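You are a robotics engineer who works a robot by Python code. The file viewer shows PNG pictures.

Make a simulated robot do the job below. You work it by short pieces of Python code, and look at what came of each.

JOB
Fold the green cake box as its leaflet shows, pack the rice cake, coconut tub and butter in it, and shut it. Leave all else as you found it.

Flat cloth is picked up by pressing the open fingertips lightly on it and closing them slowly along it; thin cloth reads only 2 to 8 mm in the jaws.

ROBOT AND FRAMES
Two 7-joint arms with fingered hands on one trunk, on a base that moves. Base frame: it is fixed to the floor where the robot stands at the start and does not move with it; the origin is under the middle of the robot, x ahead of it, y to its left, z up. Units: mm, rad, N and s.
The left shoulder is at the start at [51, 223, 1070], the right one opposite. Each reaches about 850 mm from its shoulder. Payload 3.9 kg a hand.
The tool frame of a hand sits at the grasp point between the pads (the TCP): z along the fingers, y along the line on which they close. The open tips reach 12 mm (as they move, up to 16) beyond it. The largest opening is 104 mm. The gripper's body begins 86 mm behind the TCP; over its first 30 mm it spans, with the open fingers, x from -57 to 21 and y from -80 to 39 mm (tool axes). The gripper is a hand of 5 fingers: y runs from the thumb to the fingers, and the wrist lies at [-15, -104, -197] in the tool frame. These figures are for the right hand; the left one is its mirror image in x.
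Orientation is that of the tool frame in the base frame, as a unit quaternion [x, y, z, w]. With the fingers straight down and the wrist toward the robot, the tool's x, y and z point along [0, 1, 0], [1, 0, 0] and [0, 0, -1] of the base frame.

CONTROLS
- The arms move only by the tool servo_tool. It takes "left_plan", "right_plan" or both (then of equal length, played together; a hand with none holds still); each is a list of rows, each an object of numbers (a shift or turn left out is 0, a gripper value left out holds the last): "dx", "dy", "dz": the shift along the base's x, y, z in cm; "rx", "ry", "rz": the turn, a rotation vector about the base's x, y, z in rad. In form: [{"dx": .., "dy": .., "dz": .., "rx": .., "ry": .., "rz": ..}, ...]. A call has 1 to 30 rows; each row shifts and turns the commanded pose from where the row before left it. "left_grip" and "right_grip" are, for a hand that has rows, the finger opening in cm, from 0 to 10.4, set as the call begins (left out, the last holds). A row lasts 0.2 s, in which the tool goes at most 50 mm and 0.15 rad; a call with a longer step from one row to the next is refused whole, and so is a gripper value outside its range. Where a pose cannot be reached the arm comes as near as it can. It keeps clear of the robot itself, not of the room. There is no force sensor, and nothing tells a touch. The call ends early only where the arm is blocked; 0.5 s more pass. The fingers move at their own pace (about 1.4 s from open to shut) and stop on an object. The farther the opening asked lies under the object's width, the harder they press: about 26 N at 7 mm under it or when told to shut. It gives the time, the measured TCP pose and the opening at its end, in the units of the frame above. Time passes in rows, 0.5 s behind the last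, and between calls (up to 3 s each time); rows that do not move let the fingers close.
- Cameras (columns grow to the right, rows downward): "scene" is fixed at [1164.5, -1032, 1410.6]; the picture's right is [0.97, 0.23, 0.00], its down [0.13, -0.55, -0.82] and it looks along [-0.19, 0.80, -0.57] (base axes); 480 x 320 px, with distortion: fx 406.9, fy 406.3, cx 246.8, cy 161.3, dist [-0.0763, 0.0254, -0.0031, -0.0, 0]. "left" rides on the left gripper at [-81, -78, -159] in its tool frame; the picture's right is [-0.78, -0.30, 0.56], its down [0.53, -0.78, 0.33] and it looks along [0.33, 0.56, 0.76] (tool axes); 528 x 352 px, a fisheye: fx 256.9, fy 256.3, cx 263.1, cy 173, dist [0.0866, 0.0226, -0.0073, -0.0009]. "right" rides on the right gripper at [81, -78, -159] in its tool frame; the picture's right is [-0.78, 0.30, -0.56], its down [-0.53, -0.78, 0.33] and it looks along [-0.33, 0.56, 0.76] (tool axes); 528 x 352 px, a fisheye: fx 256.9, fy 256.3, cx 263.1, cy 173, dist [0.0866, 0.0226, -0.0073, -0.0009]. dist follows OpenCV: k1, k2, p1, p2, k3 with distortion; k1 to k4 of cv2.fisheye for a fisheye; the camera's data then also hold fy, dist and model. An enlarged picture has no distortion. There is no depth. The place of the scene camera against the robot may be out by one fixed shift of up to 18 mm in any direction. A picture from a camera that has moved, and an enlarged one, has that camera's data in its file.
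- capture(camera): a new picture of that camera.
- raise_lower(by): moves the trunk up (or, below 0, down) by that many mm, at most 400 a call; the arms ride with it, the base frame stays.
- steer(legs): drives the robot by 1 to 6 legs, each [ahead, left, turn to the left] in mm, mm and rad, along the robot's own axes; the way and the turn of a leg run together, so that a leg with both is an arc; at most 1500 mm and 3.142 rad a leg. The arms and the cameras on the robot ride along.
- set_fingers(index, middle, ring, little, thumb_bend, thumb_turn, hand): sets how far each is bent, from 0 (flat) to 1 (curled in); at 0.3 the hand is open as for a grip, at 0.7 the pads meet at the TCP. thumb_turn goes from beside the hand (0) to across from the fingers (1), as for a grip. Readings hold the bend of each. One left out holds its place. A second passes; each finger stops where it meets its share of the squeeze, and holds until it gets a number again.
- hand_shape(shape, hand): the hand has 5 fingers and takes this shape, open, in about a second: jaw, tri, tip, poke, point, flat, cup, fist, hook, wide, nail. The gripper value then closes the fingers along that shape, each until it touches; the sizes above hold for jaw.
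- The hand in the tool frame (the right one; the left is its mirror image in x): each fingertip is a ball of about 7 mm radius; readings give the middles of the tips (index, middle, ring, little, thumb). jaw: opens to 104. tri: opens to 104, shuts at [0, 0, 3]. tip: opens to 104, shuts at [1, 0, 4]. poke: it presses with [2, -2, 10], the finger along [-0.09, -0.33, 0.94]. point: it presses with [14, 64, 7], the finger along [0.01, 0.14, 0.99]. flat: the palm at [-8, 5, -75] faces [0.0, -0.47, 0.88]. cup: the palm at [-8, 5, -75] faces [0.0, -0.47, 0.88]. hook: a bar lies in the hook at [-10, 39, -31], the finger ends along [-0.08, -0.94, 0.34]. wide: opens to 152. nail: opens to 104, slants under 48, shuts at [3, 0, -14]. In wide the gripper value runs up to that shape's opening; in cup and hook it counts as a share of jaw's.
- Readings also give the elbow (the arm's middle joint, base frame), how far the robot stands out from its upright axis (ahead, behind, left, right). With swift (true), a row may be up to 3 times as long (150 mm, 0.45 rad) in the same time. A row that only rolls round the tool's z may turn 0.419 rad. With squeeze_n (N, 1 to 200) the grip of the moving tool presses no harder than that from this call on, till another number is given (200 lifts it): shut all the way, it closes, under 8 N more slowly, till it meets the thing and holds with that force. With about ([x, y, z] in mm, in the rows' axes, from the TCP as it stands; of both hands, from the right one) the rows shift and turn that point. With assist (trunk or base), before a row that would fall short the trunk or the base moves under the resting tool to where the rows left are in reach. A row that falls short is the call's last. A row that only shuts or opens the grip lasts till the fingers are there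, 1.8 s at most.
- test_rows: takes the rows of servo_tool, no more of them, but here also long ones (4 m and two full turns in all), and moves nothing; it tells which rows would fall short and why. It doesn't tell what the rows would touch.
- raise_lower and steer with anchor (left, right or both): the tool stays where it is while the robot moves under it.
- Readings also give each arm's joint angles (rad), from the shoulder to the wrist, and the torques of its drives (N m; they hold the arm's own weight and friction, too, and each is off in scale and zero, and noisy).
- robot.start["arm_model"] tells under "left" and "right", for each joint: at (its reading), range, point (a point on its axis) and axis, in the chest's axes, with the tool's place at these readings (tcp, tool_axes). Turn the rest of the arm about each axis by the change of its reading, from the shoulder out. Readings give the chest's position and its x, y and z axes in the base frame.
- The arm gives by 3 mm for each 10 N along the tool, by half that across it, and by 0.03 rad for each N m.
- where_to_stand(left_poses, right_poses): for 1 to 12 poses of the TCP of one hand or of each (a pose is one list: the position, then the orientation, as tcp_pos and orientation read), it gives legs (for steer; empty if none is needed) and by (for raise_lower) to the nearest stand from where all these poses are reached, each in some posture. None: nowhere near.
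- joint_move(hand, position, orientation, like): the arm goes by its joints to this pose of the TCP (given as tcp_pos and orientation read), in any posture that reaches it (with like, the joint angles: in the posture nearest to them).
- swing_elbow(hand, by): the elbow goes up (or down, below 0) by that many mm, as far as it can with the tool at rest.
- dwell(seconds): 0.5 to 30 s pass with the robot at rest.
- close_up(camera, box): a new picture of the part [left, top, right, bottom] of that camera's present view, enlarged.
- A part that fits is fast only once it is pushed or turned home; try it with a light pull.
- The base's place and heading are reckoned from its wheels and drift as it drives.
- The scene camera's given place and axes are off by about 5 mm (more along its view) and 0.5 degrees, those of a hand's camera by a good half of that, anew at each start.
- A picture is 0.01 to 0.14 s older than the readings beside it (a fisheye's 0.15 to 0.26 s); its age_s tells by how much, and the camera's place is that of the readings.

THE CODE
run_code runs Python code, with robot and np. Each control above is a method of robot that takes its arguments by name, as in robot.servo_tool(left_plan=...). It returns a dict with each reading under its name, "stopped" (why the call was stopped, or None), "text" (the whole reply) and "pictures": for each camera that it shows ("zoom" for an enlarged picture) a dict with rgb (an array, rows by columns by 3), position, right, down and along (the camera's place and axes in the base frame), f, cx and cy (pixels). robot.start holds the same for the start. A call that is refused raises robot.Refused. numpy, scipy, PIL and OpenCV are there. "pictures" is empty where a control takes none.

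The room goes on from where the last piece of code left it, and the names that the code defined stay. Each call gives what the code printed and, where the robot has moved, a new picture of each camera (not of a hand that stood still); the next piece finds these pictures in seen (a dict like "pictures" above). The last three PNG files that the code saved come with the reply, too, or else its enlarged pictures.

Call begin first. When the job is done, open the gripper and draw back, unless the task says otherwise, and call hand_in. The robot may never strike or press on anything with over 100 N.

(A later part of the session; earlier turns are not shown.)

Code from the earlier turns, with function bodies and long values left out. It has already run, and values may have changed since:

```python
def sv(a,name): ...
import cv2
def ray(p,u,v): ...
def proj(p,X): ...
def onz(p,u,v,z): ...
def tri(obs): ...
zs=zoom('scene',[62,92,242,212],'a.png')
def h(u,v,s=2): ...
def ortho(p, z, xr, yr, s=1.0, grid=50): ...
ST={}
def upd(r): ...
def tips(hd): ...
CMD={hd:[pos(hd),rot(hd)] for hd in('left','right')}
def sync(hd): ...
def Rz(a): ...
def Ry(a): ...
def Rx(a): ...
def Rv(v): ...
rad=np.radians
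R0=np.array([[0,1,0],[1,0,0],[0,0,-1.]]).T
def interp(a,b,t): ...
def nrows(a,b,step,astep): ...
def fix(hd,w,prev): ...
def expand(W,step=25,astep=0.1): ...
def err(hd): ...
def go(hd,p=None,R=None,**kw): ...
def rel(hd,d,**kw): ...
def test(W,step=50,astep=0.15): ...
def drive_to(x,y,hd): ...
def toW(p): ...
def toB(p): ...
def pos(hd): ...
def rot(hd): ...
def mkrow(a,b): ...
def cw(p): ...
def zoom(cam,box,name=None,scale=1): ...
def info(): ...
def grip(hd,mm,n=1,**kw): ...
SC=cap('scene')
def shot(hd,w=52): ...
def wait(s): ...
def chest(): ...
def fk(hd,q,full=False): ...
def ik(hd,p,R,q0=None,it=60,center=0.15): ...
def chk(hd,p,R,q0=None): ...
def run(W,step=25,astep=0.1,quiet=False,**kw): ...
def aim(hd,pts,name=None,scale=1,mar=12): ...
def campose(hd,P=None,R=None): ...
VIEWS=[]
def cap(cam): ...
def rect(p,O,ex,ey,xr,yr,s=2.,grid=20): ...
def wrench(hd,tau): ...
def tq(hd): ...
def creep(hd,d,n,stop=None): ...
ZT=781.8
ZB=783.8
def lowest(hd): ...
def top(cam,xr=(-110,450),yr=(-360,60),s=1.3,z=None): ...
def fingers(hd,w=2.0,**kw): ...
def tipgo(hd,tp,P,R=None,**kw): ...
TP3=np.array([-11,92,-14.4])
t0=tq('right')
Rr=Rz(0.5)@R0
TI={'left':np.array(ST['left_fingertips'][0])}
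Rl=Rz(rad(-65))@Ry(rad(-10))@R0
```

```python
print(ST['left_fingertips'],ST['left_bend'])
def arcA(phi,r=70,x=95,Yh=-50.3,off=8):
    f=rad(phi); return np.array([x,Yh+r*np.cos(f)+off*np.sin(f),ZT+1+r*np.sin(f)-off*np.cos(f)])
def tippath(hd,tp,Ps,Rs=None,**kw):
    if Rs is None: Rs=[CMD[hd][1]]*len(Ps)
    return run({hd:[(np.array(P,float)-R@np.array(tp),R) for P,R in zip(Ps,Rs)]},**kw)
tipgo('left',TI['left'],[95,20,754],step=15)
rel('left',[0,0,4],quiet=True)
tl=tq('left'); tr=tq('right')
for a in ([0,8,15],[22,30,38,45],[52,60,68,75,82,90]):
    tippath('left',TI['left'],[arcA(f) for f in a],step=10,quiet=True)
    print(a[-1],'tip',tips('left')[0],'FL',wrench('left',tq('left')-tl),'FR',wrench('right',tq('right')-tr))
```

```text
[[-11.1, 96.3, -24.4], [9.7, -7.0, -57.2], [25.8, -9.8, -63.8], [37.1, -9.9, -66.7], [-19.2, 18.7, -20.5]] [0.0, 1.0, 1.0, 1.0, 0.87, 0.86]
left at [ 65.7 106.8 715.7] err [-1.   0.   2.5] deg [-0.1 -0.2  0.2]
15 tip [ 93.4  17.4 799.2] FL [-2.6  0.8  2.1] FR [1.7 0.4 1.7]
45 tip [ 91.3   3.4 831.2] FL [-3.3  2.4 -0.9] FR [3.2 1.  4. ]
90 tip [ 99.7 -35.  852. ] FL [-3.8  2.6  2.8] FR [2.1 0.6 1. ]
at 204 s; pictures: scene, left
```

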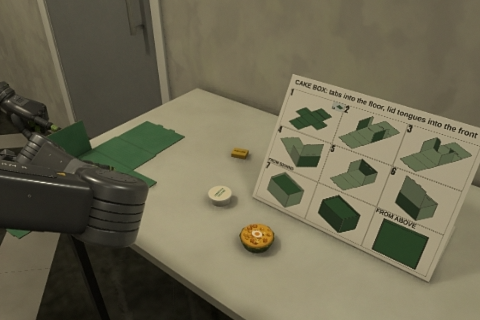

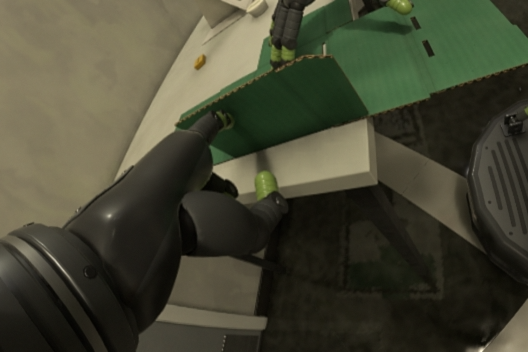

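```python
tippath('left',TI['left'],[arcA(75),arcA(60),arcA(45,r=75),[95,40,850]],step=12)
from scipy.optimize import least_squares
from scipy.ndimage import map_coordinates, gaussian_filter
def mir(P): return [(x,-y) for x,y in P]
PAN={'floor':[(0,85.5),(127,85.5),(127,-85.5),(0,-85.5)],
'A':[(3,85.5),(3,175.3),(127,175.3),(127,85.5)],
'eA':[(3,87.5),(-38,87.5),(-38,163),(-21,173.5),(3,173.5)],
'front':[(0,86.7),(0,-86.7),(-92,-86.7),(-92,86.7)],
'strip':[(-92,82.3),(-92,-82.3),(-98,-82.3),(-98,82.3)],
'inner':[(-98,82.3),(-98,-82.3),(-186.5,-79.5),(-186.5,-64),(-189.5,-62),(-189.5,-31.5),(-186.5,-30),(-186.5,30),(-189.5,31.5),(-189.5,62),(-186.5,64),(-186.5,79.5)],
'back':[(127,85),(211,85),(211,-85),(127,-85)],
'lid':[(211,81),(331,81),(331,35.5),(337,33),(337,15),(331,12.5),(331,-12.5),(337,-15),(337,-33),(331,-35.5),(331,-81),(211,-81)]}
PAN['B']=mir(PAN['A']); PAN['eB']=mir(PAN['eA'])
HIN={'A':('floor',(0,85.5),(1,0,0)),'B':('floor',(0,-85.5),(-1,0,0)),'eA':('A',(3,0),(0,1,0)),'eB':('B',(3,0),(0,1,0)),
'front':('floor',(0,0),(0,1,0)),'strip':('front',(-92,0),(0,1,0)),'inner':('strip',(-98,0),(0,1,0)),'back':('floor',(127,0),(0,-1,0)),'lid':('back',(211,0),(0,-1,0))}
def frame(B,k):
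    if k=='floor': return Rz(rad(B['th'])),np.array([B['x'],B['y'],B.get('z',ZT+1)])
    par,p,a=HIN[k]; R,t=frame(B,par); p=np.array([*p,0.]); Ri=Rv(np.array(a,float)*rad(B.get(k,0)))
    return R@Ri,t+R@(p-Ri@p)
def bp(B,k,x,y,h=0):
    R,t=frame(B,k); return t+R@np.array([x,y,h],float)
def poly(B,k,h=0):
    R,t=frame(B,k); return t+np.array([(x,y,h) for x,y in PAN[k]])@R.T
def overlay(p,B,s=1.5,keys=None,gain=1.4):
    im=cv2.resize(np.clip(p['rgb']*gain,0,255).astype(np.uint8),None,fx=s,fy=s,interpolation=cv2.INTER_CUBIC)
    for k in keys or PAN:
        P=poly(B,k); P=np.vstack([P,P[:1]])
        for a,b in zip(P[:-1],P[1:]):
            n=max(2,int(np.linalg.norm(b-a)/5)); Q=np.linspace(a,b,n)
            Q=Q[(Q-p['position'])@p['along']>20]
            if len(Q)==0: continue
            for u,v in np.atleast_2d(proj(p,Q)):
                if abs(u)<5000 and abs(v)<5000: cv2.circle(im,(int(round((u+.5)*s-.5)),int(round((v+.5)*s-.5))),1,(255,40,40),-1)
    return im
CAL={c:np.zeros(6) for c in('left','right','scene')}
def cal(p,c=None):
    c=CAL[p['cam']] if c is None else c; q=dict(p)
    Rt=p['hR'] if p['cam']!='scene' else np.eye(3)
    q['position']=p['position']+Rt@c[:3]; D=Rv(Rt@c[3:]/1000)
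    for k in('right','down','along'): q[k]=D@p[k]
    return q
# outline of the flat blank: (p,q,outward normal)
OUT=[]
for sg in(1,-1):
    for a,b,n in [((-183,79.6),(-100,82.2),(0,1)),((-90,86.7),(-42,86.7),(0,1)),((-38,92),(-38,160),(-1,0)),((6,175.3),(124,175.3),(0,1)),((127,90),(127,172),(1,0)),((131,85),(208,85),(0,1)),((215,81),(328,81),(0,1)),((331,40),(331,78),(1,0)),((-186.5,2),(-186.5,26),(-1,0)),((-189.5,35),(-189.5,59),(-1,0))]:
        for t in np.linspace(0,1,7): OUT.append([a[0]+(b[0]-a[0])*t,sg*(a[1]+(b[1]-a[1])*t),n[0],sg*n[1]])
OUT=np.array(OUT)
def green(p):
    a=p['rgb'].astype(float); return gaussian_filter(a[...,1]-a[...,0],0.6)
def flatpts(B,O=OUT):
    R=Rz(rad(B['th'])); return np.c_[O[:,:2],np.zeros(len(O))]@R.T+[B['x'],B['y'],B.get('zb',ZB)], np.c_[O[:,2:],np.zeros(len(O))]@R.T
def edges(p,B,w=9):
    g=green(p); lum=p['rgb'].astype(float); P,N=flatpts(B); s=np.arange(-w,w+.01,.25); o=[]
    for i in range(len(P)):
        uv=proj(p,P[i]+s[:,None]*N[i]); H,W=g.shape
        if uv.min()<1 or uv[:,0].max()>W-2 or uv[:,1].max()>H-2: continue
        v=map_coordinates(g,[uv[:,1],uv[:,0]],order=1); a=v[:8].mean(); b=v[-8:].mean()
        rb=map_coordinates(lum[...,0],[uv[:,1],uv[:,0]],order=1)
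        if a<15 or b>4 or rb[-8:].mean()<90 or rb[:8].mean()>85: continue
        m=(a+b)/2; j=np.argmax(v<m)
        if j<4: continue
        f=(v[j-1]-m)/(v[j-1]-v[j]); o.append((i,*(uv[j-1]+(uv[j]-uv[j-1])*f)))
    return np.array(o)
B0=dict(x=234,y=-189,th=3)
VV=VIEWS[1::2]
E=[edges(v,B0) for v in VV]; print([len(e) for e in E])
def res(x,pri=True):
    B=dict(x=x[0],y=x[1],th=x[2]); P,N=flatpts(B); r=[]
    for k,(v,e) in enumerate(zip(VV,E)):
        c=(x[5:11] if v['cam']=='left' else x[11:17])+x[17+6*k:23+6*k]
        q=cal(v,c); d=ray(q,e[:,1],e[:,2]); Q=q['position']+d*((ZB-q['position'][2])/d[:,2])[:,None]
        i=e[:,0].astype(int); O=OUT[i]; R=Rz(rad(x[2]))
        sc=np.c_[O[:,0]*x[3]/100,O[:,1]*x[4]/100,np.zeros(len(O))]@R.T
        r+=list((((Q-P[i]-sc)*N[i]).sum(1))/1.0)
    r+=list(x[5:17]/np.tile([3,3,3,5,5,5],2))+list(x[17:]/np.tile([1,1,1,2.5,2.5,2.5],len(VV)))
    return np.array(r)
x0=np.r_[234,-189,3,0,0,np.zeros(12+6*len(VV))]
s=least_squares(res,x0,loss='soft_l1'); x=s.x
print(np.round(x[:5],2).tolist(),x[5:11],x[11:17],'rms',np.sqrt(np.mean(res(x)**2))); print(x[17:].reshape(-1,6))
```

```text
left at [ 66.1 127.4 810.7] err [-0.7  0.6  1.5] deg [-0.1 -0.5  0.1]
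[125, 101, 131, 132, 102, 126, 126]
[235.05, -189.59, 3.22, 0.47, 0.91] [-2.   2.4 -1.2  1.   1.1 -2.3] [ 0.2  2.8 -2.6  3.2 -1.6  0.7] rms 0.3566170220021744
[[-0.4 -0.4 -0.7 -0.4  0.2 -0.5]
 [ 0.3  0.2 -0.4  1.  -0.1 -0.3]
 [-0.1  0.4  1.3 -0.3  0.1  0.2]
 [ 1.4 -0.5  1.1  0.2 -0.8 -0.3]
 [-0.1  1.9 -0.3 -0.5 -0.2  0.6]
 [-0.7  0.8 -1.   1.1  0.5 -1. ]
 [-0.2 -1.4 -0.   0.   0.1  0.8]]
at 207 s; pictures: scene, left
```

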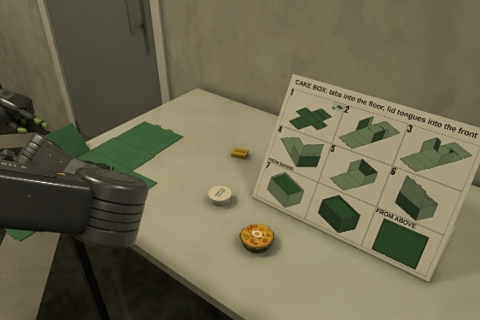

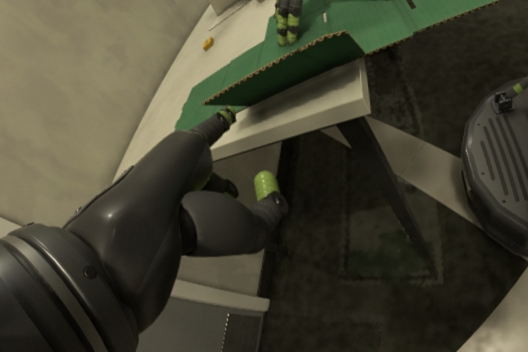

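```python
CAL['left']=x[5:11].copy(); CAL['right']=x[11:17].copy()
B0=dict(x=x[0],y=x[1],th=x[2]); SCL=x[3:5].copy()
zs_=cw(zs); zs_['cam']='scene'
# coarse from clicked corners
cl={('lid',331,81):(727,51),('lid',331,-81):(932,117),('A',127,175.3):(388,136),('B',127,-175.3):(858,316),('eA',-38,163):(178,263),('eB',-38,-163):(634,464),('inner',-186.5,79.5):(41,449),('inner',-186.5,-79.5):(264,568),('floor',127,85.5):(497,178),('floor',127,-85.5):(727,263)}
def rs(c):
    q=cal(zs_,c); r=[]
    for (k,a,b),uv in cl.items(): r+=list((proj(q,bp(B0,k,a*1.003,b*1.004,1))-h(*uv))/0.7)
    return np.r_[r,c/np.array([30,30,12,9,9,25])]
s=least_squares(rs,np.zeros(6)); CAL['scene']=s.x; print(s.x,np.abs(s.fun[:-6]).max())
def fit(B,free,obs,verbose=True):
    # obs: (picture, scale, panel, x, y, u, v)
    def r(z):
        b=dict(B,**dict(zip(free,z))); o=[]
        for p,sc,k,xx,yy,u,v in obs:
            q=cal(p); P=bp(b,k,xx,yy); d=ray(q,*h(u,v,sc)); e=P-q['position']; o+=list(e-d*(e@d))
        return np.r_[o,(np.array(z)-[B.get(f,0) for f in free])*0.01]
    s=least_squares(r,[B.get(f,0) for f in free]); b=dict(B,**{f:round(float(v),1) for f,v in zip(free,s.x)})
    if verbose: print(b,'res',np.linalg.norm(s.fun[:3*len(obs)].reshape(-1,3),axis=1))
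    return b
BX=dict(x=32,y=-138.5,th=2,A=55)
def allpts(B,keys=None): return np.vstack([poly(B,k) for k in keys or PAN])
def view(cam,B,keys=None,s=1.5,ov=None,mar=8):
    pts=allpts(B,keys)
    if cam=='scene': pts=pts-CAL['scene'][:3]*0
    p=cal(dict(SC,cam='scene')) if cam=='scene' else cal(dict(campose(cam),cam=cam,hR=rot(cam)))
    uv=proj(p,pts); W,H=(480,320) if cam=='scene' else (528,352)
    b=[max(0,uv[:,0].min()-mar),max(0,uv[:,1].min()-mar),min(W,uv[:,0].max()+mar),min(H,uv[:,1].max()+mar)]
    z=zoom(cam,b); return z,overlay(cal(z),B,s,ov)
zA,im=view('scene',BX,['A','floor','lid','B'],2); sv(im,'a.png')
zB,im=view('left',BX,['A','eA','floor'],1.5); sv(im,'b.png')
```

```text
[  3.   -3.  -13.3  -3.6  -1.5 -27.2] 1.7961777976678053
at 207 s; pictures: a.png, b.png
```

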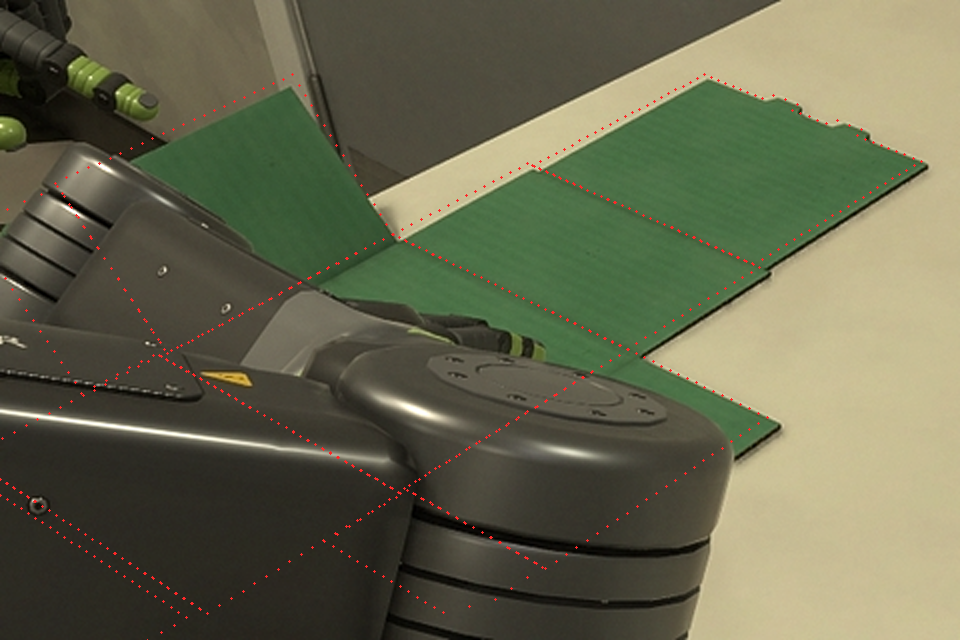

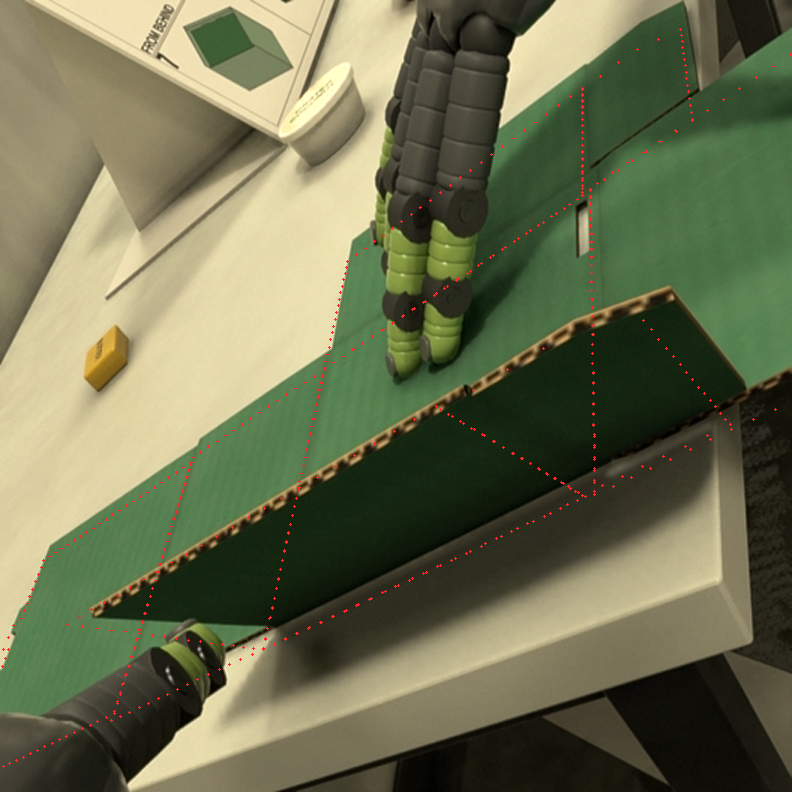

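```python
BX=fit(BX,['x','y','th','A','eA'],[(zA,2,'A',127,175.3,290,87),(zA,2,'lid',331,81,708,80),(zA,2,'lid',331,-81,928,166),(zA,2,'B',127,-175.3,780,425),(zA,2,'floor',127,85.5,398,241),
 (zB,1.5,'A',127,175.3,92,612),(zB,1.5,'A',3,175.3,465,390),(zB,1.5,'eA',-38,163,672,293),(zB,1.5,'B',127,-175.3,352,241),(zB,1.5,'eB',-38,-163,685,2),(zB,1.5,'floor',3,-86,591,167)])
def arc(B,k,phi,x,y,off=8):
    return bp(dict(B,**{k:phi}),k,x,y,-off)
print(arc(BX,'A',120,62,157), tips('right'))
```

```text
{'x': 28.5, 'y': -150.2, 'th': 2.5, 'A': 51.1, 'eA': 1.2} res [1.1 1.2 1.2 1.3 1.8 0.5 0.6 0.1 2.6 2.9 2.2]
[ 88.  -90.9 848.7] [[  88.9 -165.7  789.1]
 [ 106.1 -171.9  788.1]
 [ 110.7 -202.2  791.3]
 [ 108.6 -226.8  810.9]
 [ -67.6 -155.9  814.7]]
at 207 s; pictures: none, as the robot has not moved
```

```python
rel('right',[0,0,-3],quiet=True)
tl=tq('left')
tippath('left',TI['left'],[arc(BX,'A',f,62,157) for f in (40,50,60,70,80,90,100,110,120)],step=10)
print('tip',tips('left')[0],'FL',wrench('left',tq('left')-tl),ST['left_bend'])
BX['A']=115
zA,im=view('scene',BX,['A','floor','lid','B'],2); sv(im,'a.png')
tippath('left',TI['left'],[arc(BX,'A',f,62,157) for f in (105,90,75,60)]+[[90,30,870]],step=12)
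BX['A']=90
zA2,im=view('scene',BX,['A','floor','lid','B'],2); sv(im,'b.png')
```

```text
left at [ 58.3  -3.5 811.5] err [-1.4  0.5  3.5] deg [-0.3 -0.4  0.2]
tip [ 86.2 -93.9 859.9] FL [-0.6  5.3  0.4] [0.0, 1.0, 1.0, 1.0, 0.87, 0.86]
left at [ 60.1 117.8 830.6] err [-1.6  1.   1.4] deg [-0.1 -0.5  0. ]
at 216 s; pictures: scene, left, a.png, b.png
```

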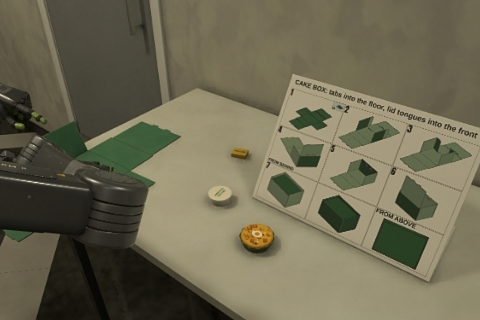

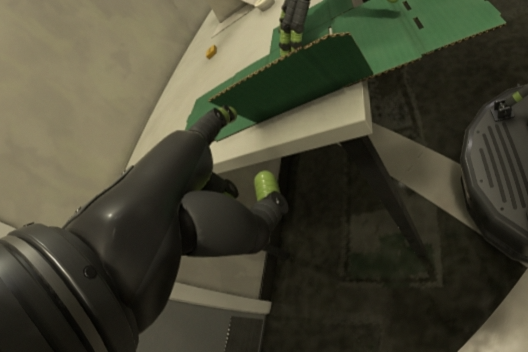

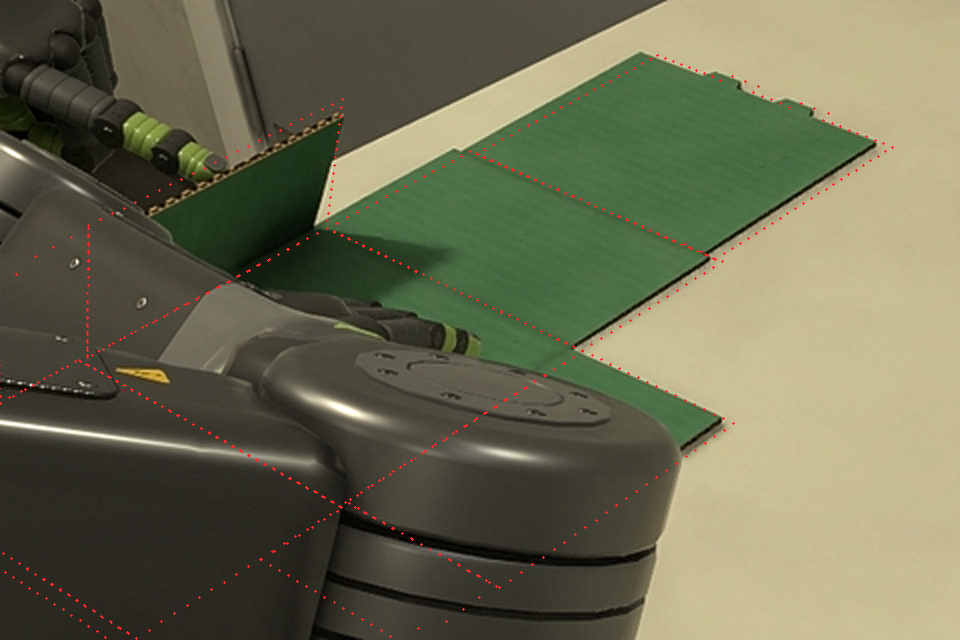

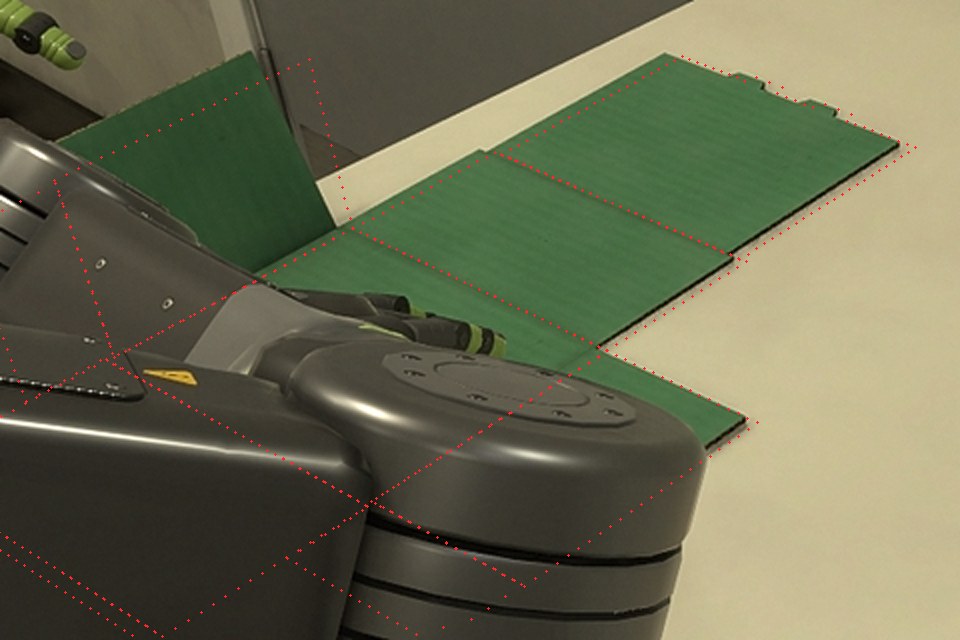

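```python
b1=fit(BX,['x','y','th','A'],[(zA,2,'A',127,175.3,342,114),(zA,2,'lid',331,81,640,53),(zA,2,'lid',331,-81,876,143),(zA,2,'B',127,-175.3,722,419),(zA,2,'floor',127,85.5,316,226),(zA,2,'back',211,-85,710,258),(zA,2,'back',211,85,454,150)])
BX=fit(BX,['x','y','th','A'],[(zA2,2,'A',127,175.3,250,52),(zA2,2,'lid',331,81,665,54),(zA2,2,'lid',331,-81,899,144),(zA2,2,'B',127,-175.3,746,419),(zA2,2,'floor',127,85.5,337,228),(zA2,2,'back',211,-85,733,259),(zA2,2,'back',211,85,479,151)])
zB,im=view('left',BX,['A','eA','floor'],1.5); sv(im,'b.png')
```

```text
{'x': 26.0, 'y': -146.1, 'th': 3.3, 'A': 121.4, 'eA': 1.2} res [0.8 0.4 0.5 0.4 1.8 0.6 0.4]
{'x': 25.4, 'y': -146.3, 'th': 3.3, 'A': 69.0, 'eA': 1.2} res [0.3 0.5 0.4 0.2 0.2 0.4 0.2]
at 216 s; pictures: b.png
```

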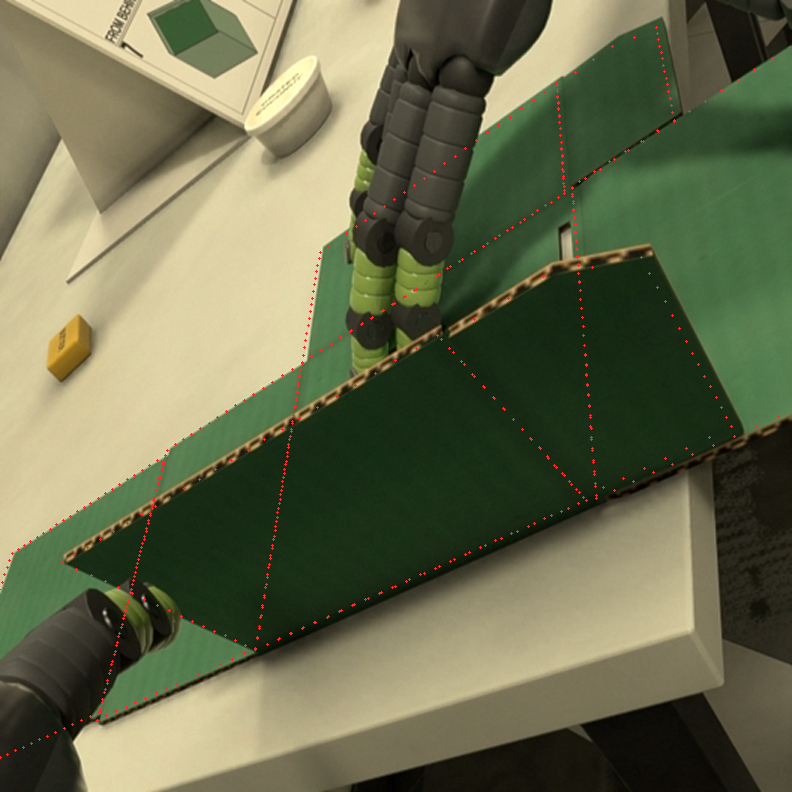

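```python
def RL(yaw,pitch,roll=0): return Rz(rad(yaw))@Ry(rad(pitch))@Rx(rad(roll))@R0
def foldA(phi,hold=0):
    fs=list(np.arange(55,phi,10))+[phi]
    Ps=[arc(BX,'A',f,62,155) for f in fs]; Rs=[RL(-65,np.interp(f,[70,150],[0,25])) for f in fs]
    tippath('left',TI['left'],Ps,Rs,step=12)
    tl_=tq('left'); print('tip',tips('left')[0],'want',Ps[-1],ST['left_bend'])
    if hold: wait(hold)
    z1,im1=view('scene',dict(BX,A=phi),['A','floor','back'],1.5,['A','floor','back'])
    tippath('left',TI['left'],[Ps[-1]+[0,3,12]],step=6,quiet=True) if phi>140 else None
    tippath('left',TI['left'],[arc(BX,'A',f,62,160,14) for f in fs[::-1][1:]]+[[90,30,870]],Rs[::-1][1:]+[Rs[0]],step=12)
    z2,im2=view('scene',dict(BX,A=85),['A','floor','back'],1.5,['A','floor','back'])
    sv(np.hstack([im1,im2]),'a.png'); return z1,z2
z1,z2=foldA(145,1)
```

```text
left at [ 55.7 -15.4 851.2] err [1.7 0.7 6.1] deg [-1.2 -1.1  0.3]
tip [  85.6 -104.7  835.5] want [  85.4 -109.6  829.2] [0.02, 1.0, 1.0, 1.0, 0.87, 0.86]
left at [ 58.9 124.1 847.7] err [-0.4  2.1  2.1] deg [ 0.1 -0.4 -0.2]
at 228 s; pictures: scene, left, a.png
```

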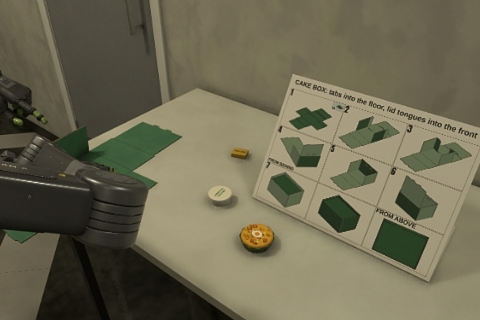

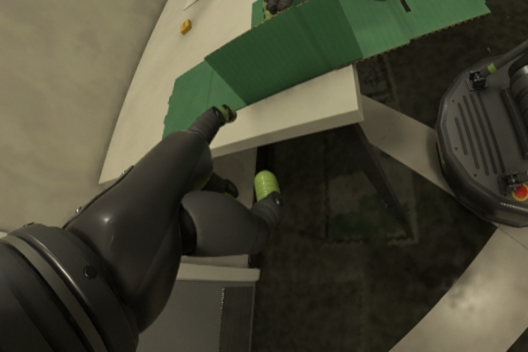

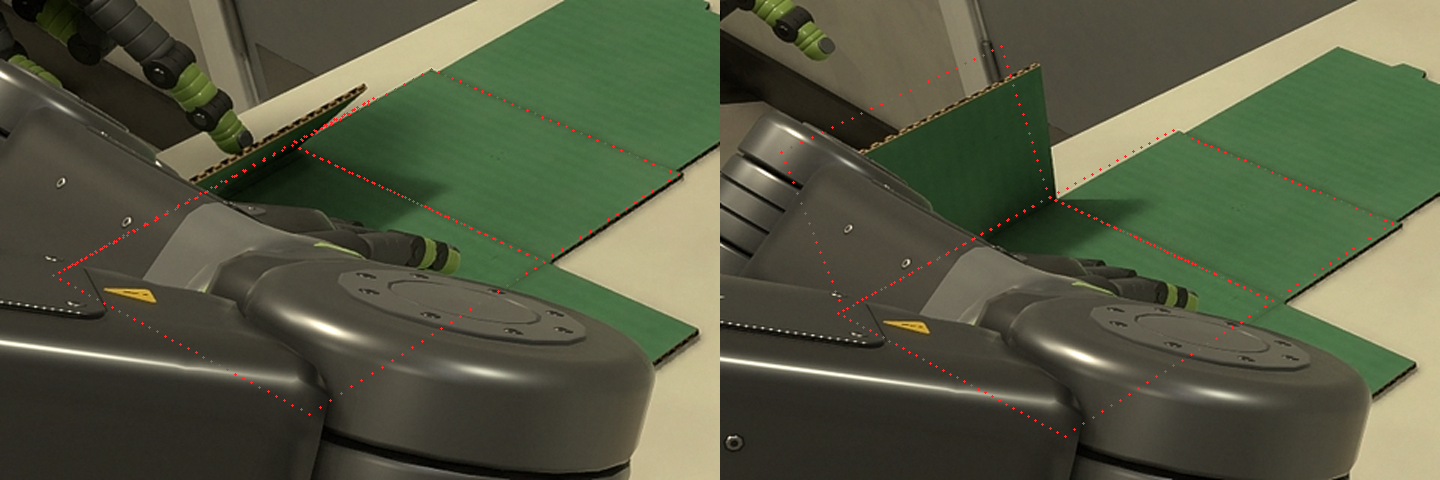

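```python
b1=fit(BX,['x','y','th','A'],[(z1,1.5,'A',127,175.3,365,87),(z1,1.5,'B',127,-175.3,698,331),(z1,1.5,'back',211,-85,682,174),(z1,1.5,'back',211,85,431,69)])
BX=fit(BX,['x','y','th','A'],[(z2,1.5,'A',127,175.3,1039-720,65),(z2,1.5,'B',127,-175.3,1416-720,365),(z2,1.5,'back',211,-85,1401-720,224),(z2,1.5,'back',211,85,1178-720,131),(z2,1.5,'floor',127,85.5,1055-720,199),(z2,1.5,'lid',331,81,1338-720,48)])
wait(8)
z3,im=view('scene',BX,['A','floor','back'],1.5,['A','floor','back']); sv(im,'a.png')
```

```text
{'x': 25.5, 'y': -149.4, 'th': 3.8, 'A': 140.4, 'eA': 1.2} res [0.9 0.3 0.5 0.8]
{'x': 26.5, 'y': -152.5, 'th': 3.7, 'A': 100.7, 'eA': 1.2} res [0.5 0.8 0.5 0.7 0.6 0.1]
at 236 s; pictures: scene, a.png
```

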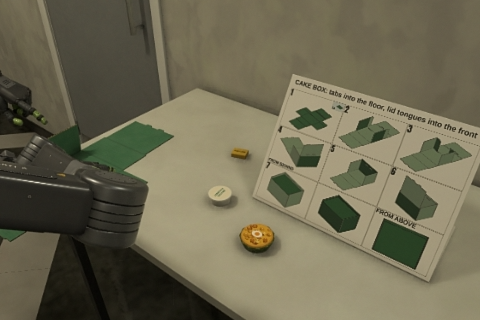

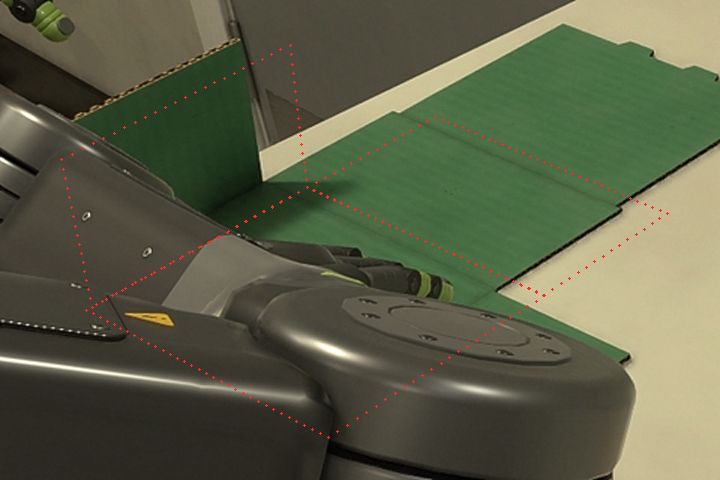

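```python
print(tips('right'),ST['right_bend'],err('right'),wrench('right',tq('right')-tr))
rel('right',[0,0,40])
BX=fit(BX,['x','y','th','A'],[(z3,1.5,'A',127,175.3,241,39),(z3,1.5,'B',127,-175.3,631,357),(z3,1.5,'back',211,-85,622,208),(z3,1.5,'back',211,85,393,111),(z3,1.5,'floor',127,85.5,262,181),(z3,1.5,'lid',331,81,562,24)])
wait(3)
z3,im=view('scene',BX,['A','floor','back','lid','B'],1.5); sv(im,'a.png')
```

```text
[[  88.5 -162.6  788.8]
 [ 110.  -173.8  787.1]
 [ 110.8 -203.1  787.4]
 [ 108.  -223.2  808.2]
 [ -68.7 -153.4  811.8]] [0.08, 0.03, 0.09, 0.0, 0.0, 0.28] (array([2.1, 1.3, 2.6]), array([ 0., -0., -0.])) [1.5 3.4 0.7]
right at [  16.1 -215.4  808.8] err [ 2.1 -0.9  0.7] deg [-0.1 -0.1 -0.3]
{'x': 15.3, 'y': -130.0, 'th': 3.5, 'A': 99.8, 'eA': 1.2} res [0.  1.6 0.8 0.6 0.7 0.6]
at 240 s; pictures: scene, right, a.png
```

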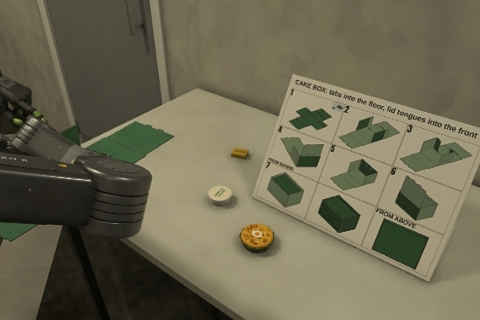

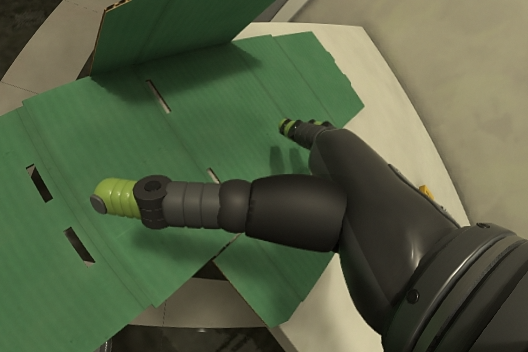

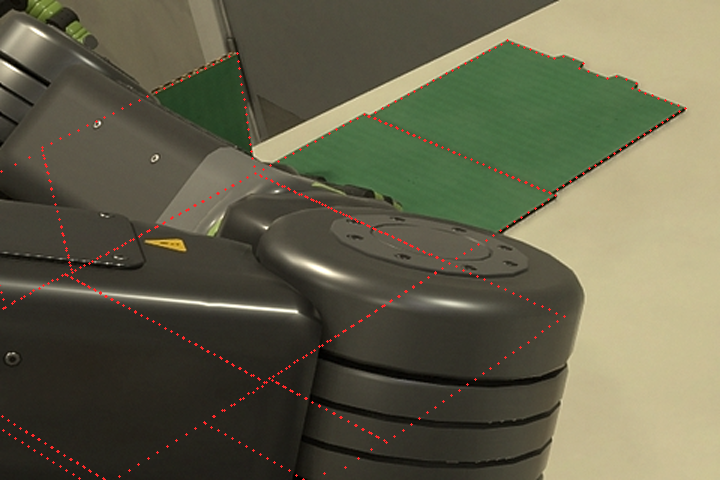

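```python
MCP=[(11,18,-72),(-11,21,-70),(-31,19,-71),(-48,13,-75)]; FL=[91,99,91,75]
def chain(i,tip):
    m=np.array(MCP[i],float); L=np.array([45,27,19])*FL[i]/91; d=np.array(tip[1:])-m[1:]; D=np.linalg.norm(d)
    bs=np.linspace(0,2.0,101); e=L[0]+L[1]*np.exp(1j*bs)+L[2]*np.exp(1j*bs*1.7); j=np.argmin(abs(abs(e)-D)); b=bs[j]
    a=np.arctan2(d[1],d[0])-np.angle(e[j]); p1=L[0]*np.exp(1j*a); p2=p1+L[1]*np.exp(1j*(a+b))
    dx=tip[0]-m[0]
    return [m,m+[dx*.5,p1.real,p1.imag],m+[dx*.8,p2.real,p2.imag],np.array(tip,float)]
def spheres(hd,ft=None):
    ft=np.array(ST[hd+'_fingertips'] if ft is None else ft,float); sg=1 if hd=='right' else -1; ft=ft*[sg,1,1]; S=[]; N=[]
    def cap_(a,b,r0,r1,n):
        k=max(2,int(np.linalg.norm(np.array(b)-a)/7)+1)
        for t in np.linspace(0,1,k): S.append([*(np.array(a)*(1-t)+np.array(b)*t),r0+(r1-r0)*t]); N.append(n)
    for i,n in enumerate(['index','middle','ring','little']):
        c=chain(i,ft[i]); cap_(c[0],c[1],9.5,9,n+'1'); cap_(c[1],c[2],9,8,n+'2'); cap_(c[2],c[3],8,7,n+'3')
        cap_(c[0],(MCP[i][0]*.6-7,-45,-115),11,16,'palm')
    tb=np.array([5,-35,-100.]); t=ft[4]; D=np.linalg.norm(t-tb); bul=np.sqrt(max(0,106**2-D**2))/2
    u=(t-tb)/D; o=np.array([0.1,-1,0.4]); o-=u*(o@u); o/=np.linalg.norm(o)
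    j1=tb+u*D*.42+o*bul*.7; j2=tb+u*D*.76+o*bul*.7
    cap_(tb,j1,16,12,'thumb1'); cap_(j1,j2,11,9.5,'thumb2'); cap_(j2,t,9,8,'thumb3')
    cap_((-15,-62,-141),(-15,-104,-197),42,52,'wrist'); S.append([84,-86,-170,32]); N.append('cam')
    S=np.array(S); S[:,0]*=sg; return S,np.array(N)
def place(S,P,R): return np.c_[S[:,:3]@R.T+P,S[:,3]]
def pdist(B,k,Q):
    R,t=frame(B,k); L=(Q[:,:3]-t)@R; c=np.array(PAN[k],np.float32).reshape(-1,1,2)
    d=np.array([max(0,-cv2.pointPolygonTest(c,(float(a),float(b)),True)) for a,b,_ in L])
    return np.hypot(d,L[:,2])-1-Q[:,3]
def clear(hd,P,R,B,ft=None,lim=8,skip=(),other=None,keys=None):
    S,N=spheres(hd,ft); Q=place(S,np.array(P,float),R); m=np.array([not any(n.startswith(s) for s in skip) for n in N]); Q=Q[m]; N=N[m]; o=[]
    for k in keys or PAN:
        d=pdist(B,k,Q); j=d.argmin()
        if d[j]<lim: o.append('%s-%s %.0f'%(k,N[j],d[j]))
    dx=np.maximum(0,(-3+Q[:,1]*0.02)-Q[:,0]); dy=np.maximum(0,Q[:,1]+4); dz=np.maximum(0,Q[:,2]-ZT)
    d=np.sqrt(dx**2+dy**2+dz**2)-Q[:,3]; j=d.argmin()
    if d[j]<lim: o.append('table-%s %.0f'%(N[j],d[j]))
    if other is not None:
        oh='left' if hd=='right' else 'right'; S2,N2=spheres(oh,other[2] if len(other)>2 else None); Q2=place(S2,np.array(other[0],float),other[1])
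        S,N=spheres(hd,ft); Q=place(S,np.array(P,float),R)
        D=np.linalg.norm(Q[:,None,:3]-Q2[None,:,:3],axis=2)-Q[:,None,3]-Q2[None,:,3]; a,b=np.unravel_index(D.argmin(),D.shape)
        if D[a,b]<30: o.append('%s-other %s %.0f'%(N[a],N2[b],D[a,b]))
    return o
go('left',[40,110,930],RL(-50,0))
tipgo('right',TP3,[85,-150,805],RL(25,0),quiet=True)
print(clear('right',*CMD['right'],BX))
tipgo('right',TP3,[85,-150,785],step=8)
tipgo('right',TP3,[57,-185,785],RL(15,0),step=5)
rel('right',[0,0,30],step=10)
sv(top('left',(-200,330),s=1.2),'a.png')
```

```text
left at [ 40.9 111.6 932.1] err [0.9 1.6 2.1] deg [ 0.2 -0.2  0.3]
[]
right at [  -0.6 -178.8  773.2] err [2.4 0.1 2.6] deg [ 0.1 -0.7 -0.3]
right at [ -33.4 -197.2  773. ] err [1.3 1.  2.4] deg [ 0.1 -0.7 -0. ]
right at [ -33.1 -198.2  801.9] err [ 1.7 -0.1  1.3] deg [-0.   0.1 -0.4]
at 246 s; pictures: scene, right, left, a.png
```

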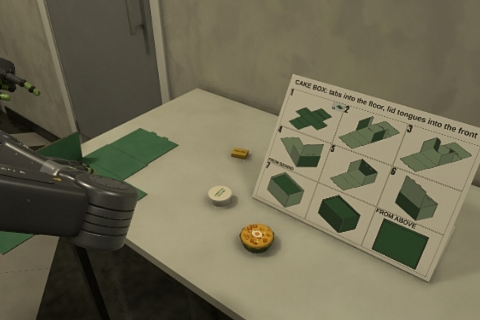

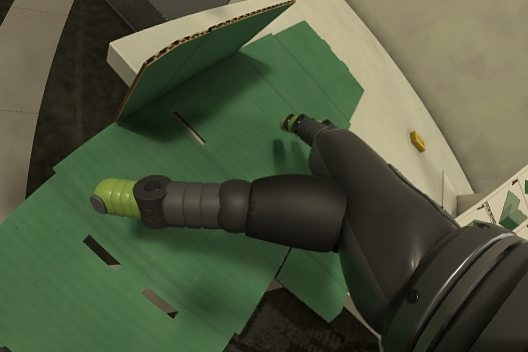

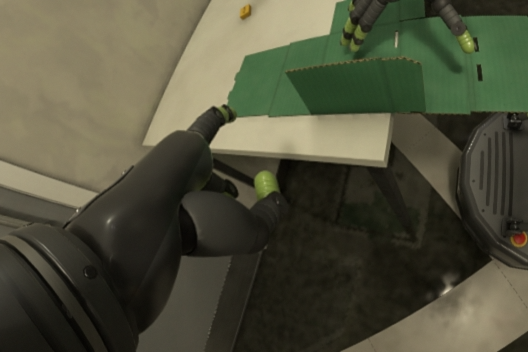

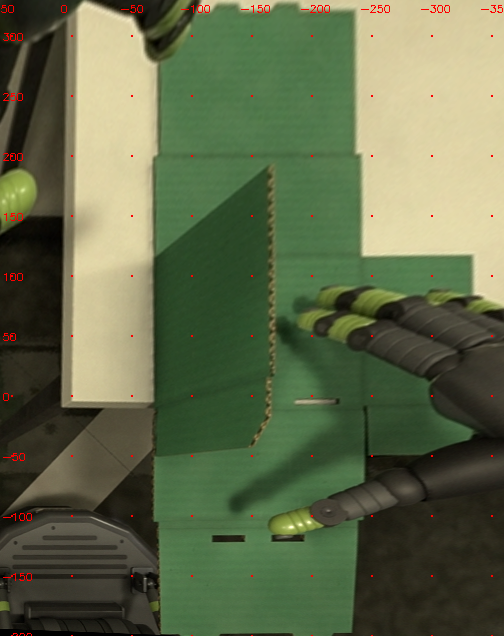

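```python
go('right',[0,-370,900],RL(35,0))
upd(robot.hand_shape(shape='fist',hand='right')); wait(3.5)
fingers('right',w=4,index=0)
TI['right']=np.array(ST['right_fingertips'][0])
def top(cam,xr=(-110,450),yr=(-360,60),s=1.3,z=None):
    z=ZB if z is None else z
    p=aim(cam,np.array([[x,y,z] for x in np.linspace(*xr,4) for y in np.linspace(*yr,4)]),mar=0)
    return rect(cal(p),[0,0,z],[1,0,0],[0,1,0],xr,yr,s,50)
def flatfit(B,ps,mask=None,w=9):
    for it in range(2):
        Es=[edges(cal(p),B,w) for p in ps]
        def r(x):
            P,N=flatpts(dict(x=x[0],y=x[1],th=x[2]),OUT*[1.004,1.007,1,1]); o=[]
            for p,e in zip(ps,Es):
                if len(e)<2: continue
                q=cal(p); d=ray(q,e[:,1],e[:,2]); Q=q['position']+d*((ZB-q['position'][2])/d[:,2])[:,None]; i=e[:,0].astype(int)
                m=np.ones(len(i),bool) if mask is None else mask(OUT[i])
                o+=list(((Q-P[i])*N[i]).sum(1)[m])
            return np.array(o)
        s=least_squares(r,[B['x'],B['y'],B['th']],loss='cauchy'); B=dict(B,x=round(s.x[0],1),y=round(s.x[1],1),th=round(s.x[2],1))
    print({k:float(v) for k,v in B.items()},len(s.fun),'med',np.median(abs(s.fun)).round(1)); return B
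BX.update(x=-10,y=-156,th=0.5,eA=0)
zr,_=view('right',BX); zl,_=view('left',BX)
BX=flatfit(BX,[zr,zl],lambda O:O[:,1]<88)
sv(overlay(cal(zr),BX,1.6),'a.png')
```

```text
right at [   2.  -370.   899.9] err [ 2.  -0.  -0.1] deg [-0.1 -0.1 -0.3]
right [0.09, 1.0, 1.0, 1.0, 0.86, 0.86] [[10.5, 87.3, -17.7], [-10.2, -6.8, -57.2], [-25.3, -9.8, -62.1], [-36.2, -9.2, -67.5], [19.2, 18.4, -19.0]]
{'x': -10.5, 'y': -158.9, 'th': 0.8, 'A': 99.8, 'eA': 0.0} 105 med 0.4
at 260 s; pictures: scene, right, a.png
```

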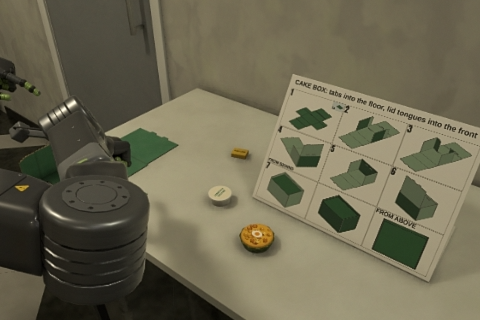

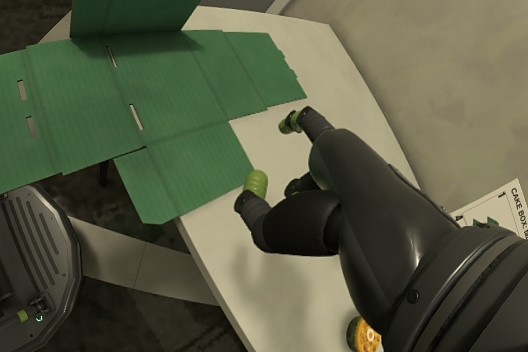

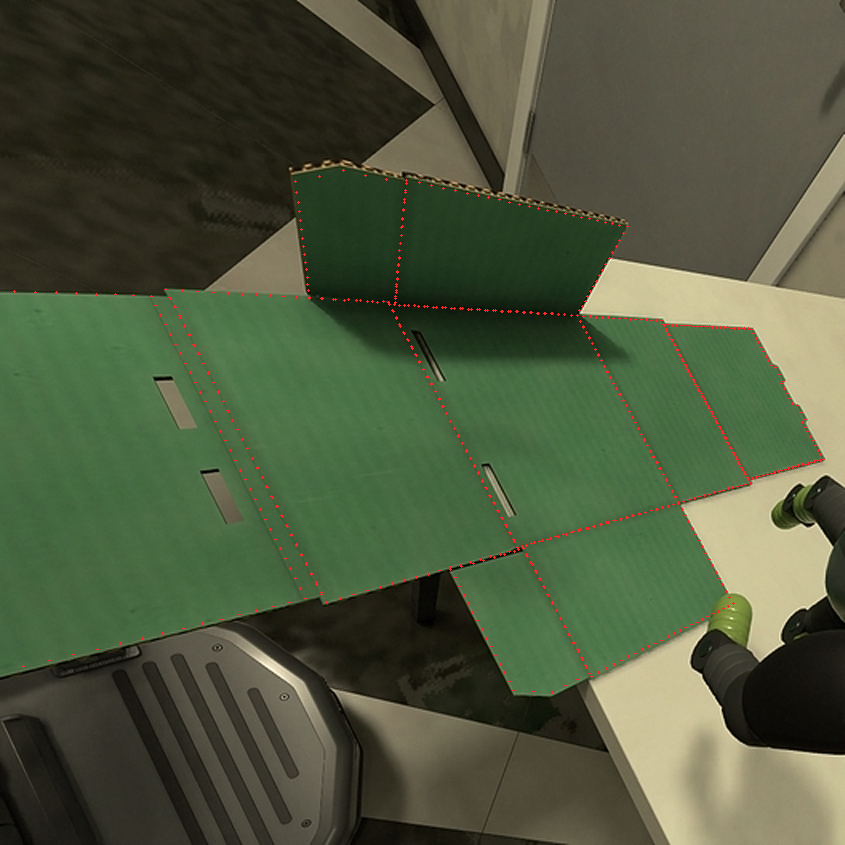

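```python
BX['A']=97
wait(0.5); TI['right']=np.array(ST['right_fingertips'][0]); print(TI)
def tp(hd,P,R,t=None): return (np.array(P,float)-R@(TI[hd] if t is None else np.array(t)),R)
HL=tp('left',bp(BX,'floor',66,5,8),RL(-50,35))
chk('left',*HL); print(clear('left',*HL,BX,skip=('index3',)))
def planB(B,phi):
    L=[]
    for f in(-14,0,12,25,38,50,62,75):
        b=dict(B,B=max(f,0)); P=bp(dict(B,B=f),'B',-18,-157,-8); L.append((b,tp('right',P,RL(np.interp(f,[20,75],[30,55]),np.interp(f,[10,60],[-15,5])))))
    for f,xx in((55,-18),(35,-10),(30,25),(30,62)):
        L.append((dict(B,B=max(f,40)),tp('right',bp(dict(B,B=f),'B',xx,-163,-8),RL(60,15))))
    for f in list(np.arange(45,phi,12))+[phi]:
        L.append((dict(B,B=f),tp('right',bp(dict(B,B=f),'B',62,-155,-8),RL(65,np.interp(f,[70,150],[10,25])))))
    return L
L=planB(BX,133); q=None
for b,(P,R) in L:
    q,e,m,el=ik('right',P,R,q); print(b['B'],P,'e%.0f m%.2f'%(e,m),clear('right',P,R,b,skip=('index3',),other=HL,lim=5),clear('left',*HL,b,skip=('index3',),keys=['B','eB']))
```

```text
{'left': array([-11.1,  96.3, -24.4]), 'right': array([ 11.5,  93.7, -23.6])}
left [  4.2 -74.7 826. ] e 0.0 margin 0.61 q [1.32, 0.56, -1.61, 1.73, 1.29, -1.39, 0.32] elbow [ -96.   183.6 1096. ]
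['A-middle2 -9', 'eA-thumb2 3']
0 [ -93.7 -364.2  710.7] e0 m0.39 ['eB-index2 2'] []
0 [ -93.6 -368.3  727.8] e0 m0.33 ['eB-index2 -7'] []
12 [ -94.2 -368.7  744. ] e0 m0.28 ['eB-index2 -9'] []
25 [ -95.3 -370.   767.8] e0 m0.20 ['eB-index2 -7'] []
38 [ -91.6 -371.8  790.8] e0 m0.16 ['eB-index2 -5'] []
50 [ -86.7 -370.   810.5] e0 m0.16 ['eB-index2 -2'] []
62 [ -80.5 -364.9  826.8] e0 m0.18 ['eB-index2 0'] []
75 [ -72.2 -355.6  834.4] e0 m0.22 ['eB-index2 5'] []
55 [ -64.9 -385.1  843.2] e0 m0.29 ['eB-index2 0'] []
40 [ -56.7 -402.   822.2] e0 m0.36 ['eB-index2 -0'] []
40 [ -21.7 -404.6  816.1] e0 m0.49 ['B-index2 5'] []
40 [  15.3 -404.1  816.1] e0 m0.62 ['B-index2 5'] []
45 [  23.1 -390.5  819.3] e0 m0.64 ['B-index2 -6'] []
57 [  23.  -380.3  829.8] e0 m0.63 ['B-index2 -2'] []
69 [  22.8 -368.1  837.8] e0 m0.61 ['B-index2 2'] []
81 [  22.6 -354.7  846.7] e0 m0.61 [] []
93 [  22.3 -340.3  852.9] e0 m0.62 [] []
105 [  22.2 -325.6  856.1] e0 m0.63 [] []
117 [  22.1 -311.2  856.2] e0 m0.66 [] []
129 [  22.  -297.8  853.5] e0 m0.69 [] []
133 [  22.1 -293.6  852. ] e0 m0.71 [] []
at 260 s; pictures: scene, right
```

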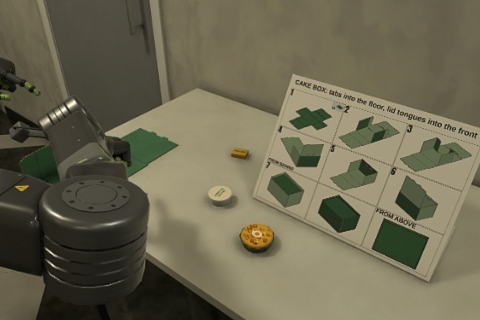

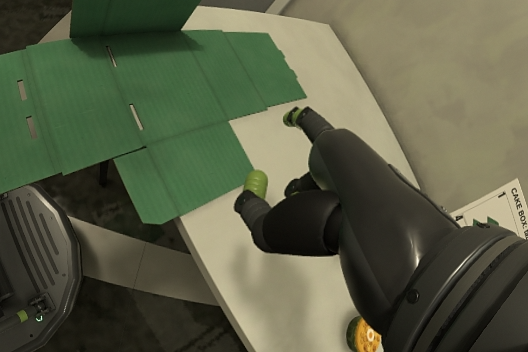

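```python
fingers('left',w=0,thumb_bend=1,thumb_turn=1); fingers('right',w=1.5,thumb_bend=1,thumb_turn=1); print(ST['left_fingertips'])
TI['right']=np.array(ST['right_fingertips'][0])
L=planB(BX,133)
for yaw,pit,rol in[(-15,25,0),(-15,40,0),(-30,45,0),(-30,40,-15),(-30,40,15),(0,30,0)]:
    HL=tp('left',bp(BX,'floor',70,-5,8),RL(yaw,pit,rol))
    q,e,m,el=ik('left',*HL)
    print(yaw,pit,rol,'e%.0f m%.2f'%(e,m),clear('left',*HL,L[-1][0],skip=('index3',),lim=20,other=L[-1][1],keys=['A','eA','B','eB']))
```

```text
left [0.01, 1.0, 1.0, 1.0, 1.0, 0.93] [[-12.2, 95.3, -25.0], [9.7, -7.0, -57.2], [25.8, -9.8, -63.8], [37.1, -9.9, -66.7], [-12.3, 36.5, -34.2]]
right [0.0, 1.0, 1.0, 1.0, 1.0, 0.93] [[11.2, 95.7, -24.7], [-10.2, -6.8, -57.2], [-25.3, -9.8, -62.1], [-36.2, -9.2, -67.5], [12.0, 35.1, -32.9]]
[[-12.2, 95.3, -25.0], [9.7, -7.0, -57.2], [25.8, -9.8, -63.8], [37.1, -9.9, -66.7], [-12.3, 36.5, -34.2]]
-15 25 0 e0 m0.56 ['A-palm -4', 'eA-little2 -1', 'B-index1 18', 'table-index2 19', 'cam-other cam 16']
-15 40 0 e0 m0.58 ['A-little2 2', 'eA-little2 13', 'B-index1 13', 'cam-other cam 18']
-30 45 0 e0 m0.53 ['A-little1 -4', 'B-index1 14', 'cam-other wrist 25']
-30 40 -15 e0 m0.64 ['A-palm -10', 'eA-ring2 11']
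-30 40 15 e0 m0.50 ['A-little1 1', 'B-index1 10', 'cam-other cam 1']
0 30 0 e0 m0.58 ['A-palm 8', 'eA-little1 14', 'B-thumb2 8', 'eB-thumb2 9', 'table-index2 20', 'cam-other cam -1']
at 264 s; pictures: scene, right, left
```

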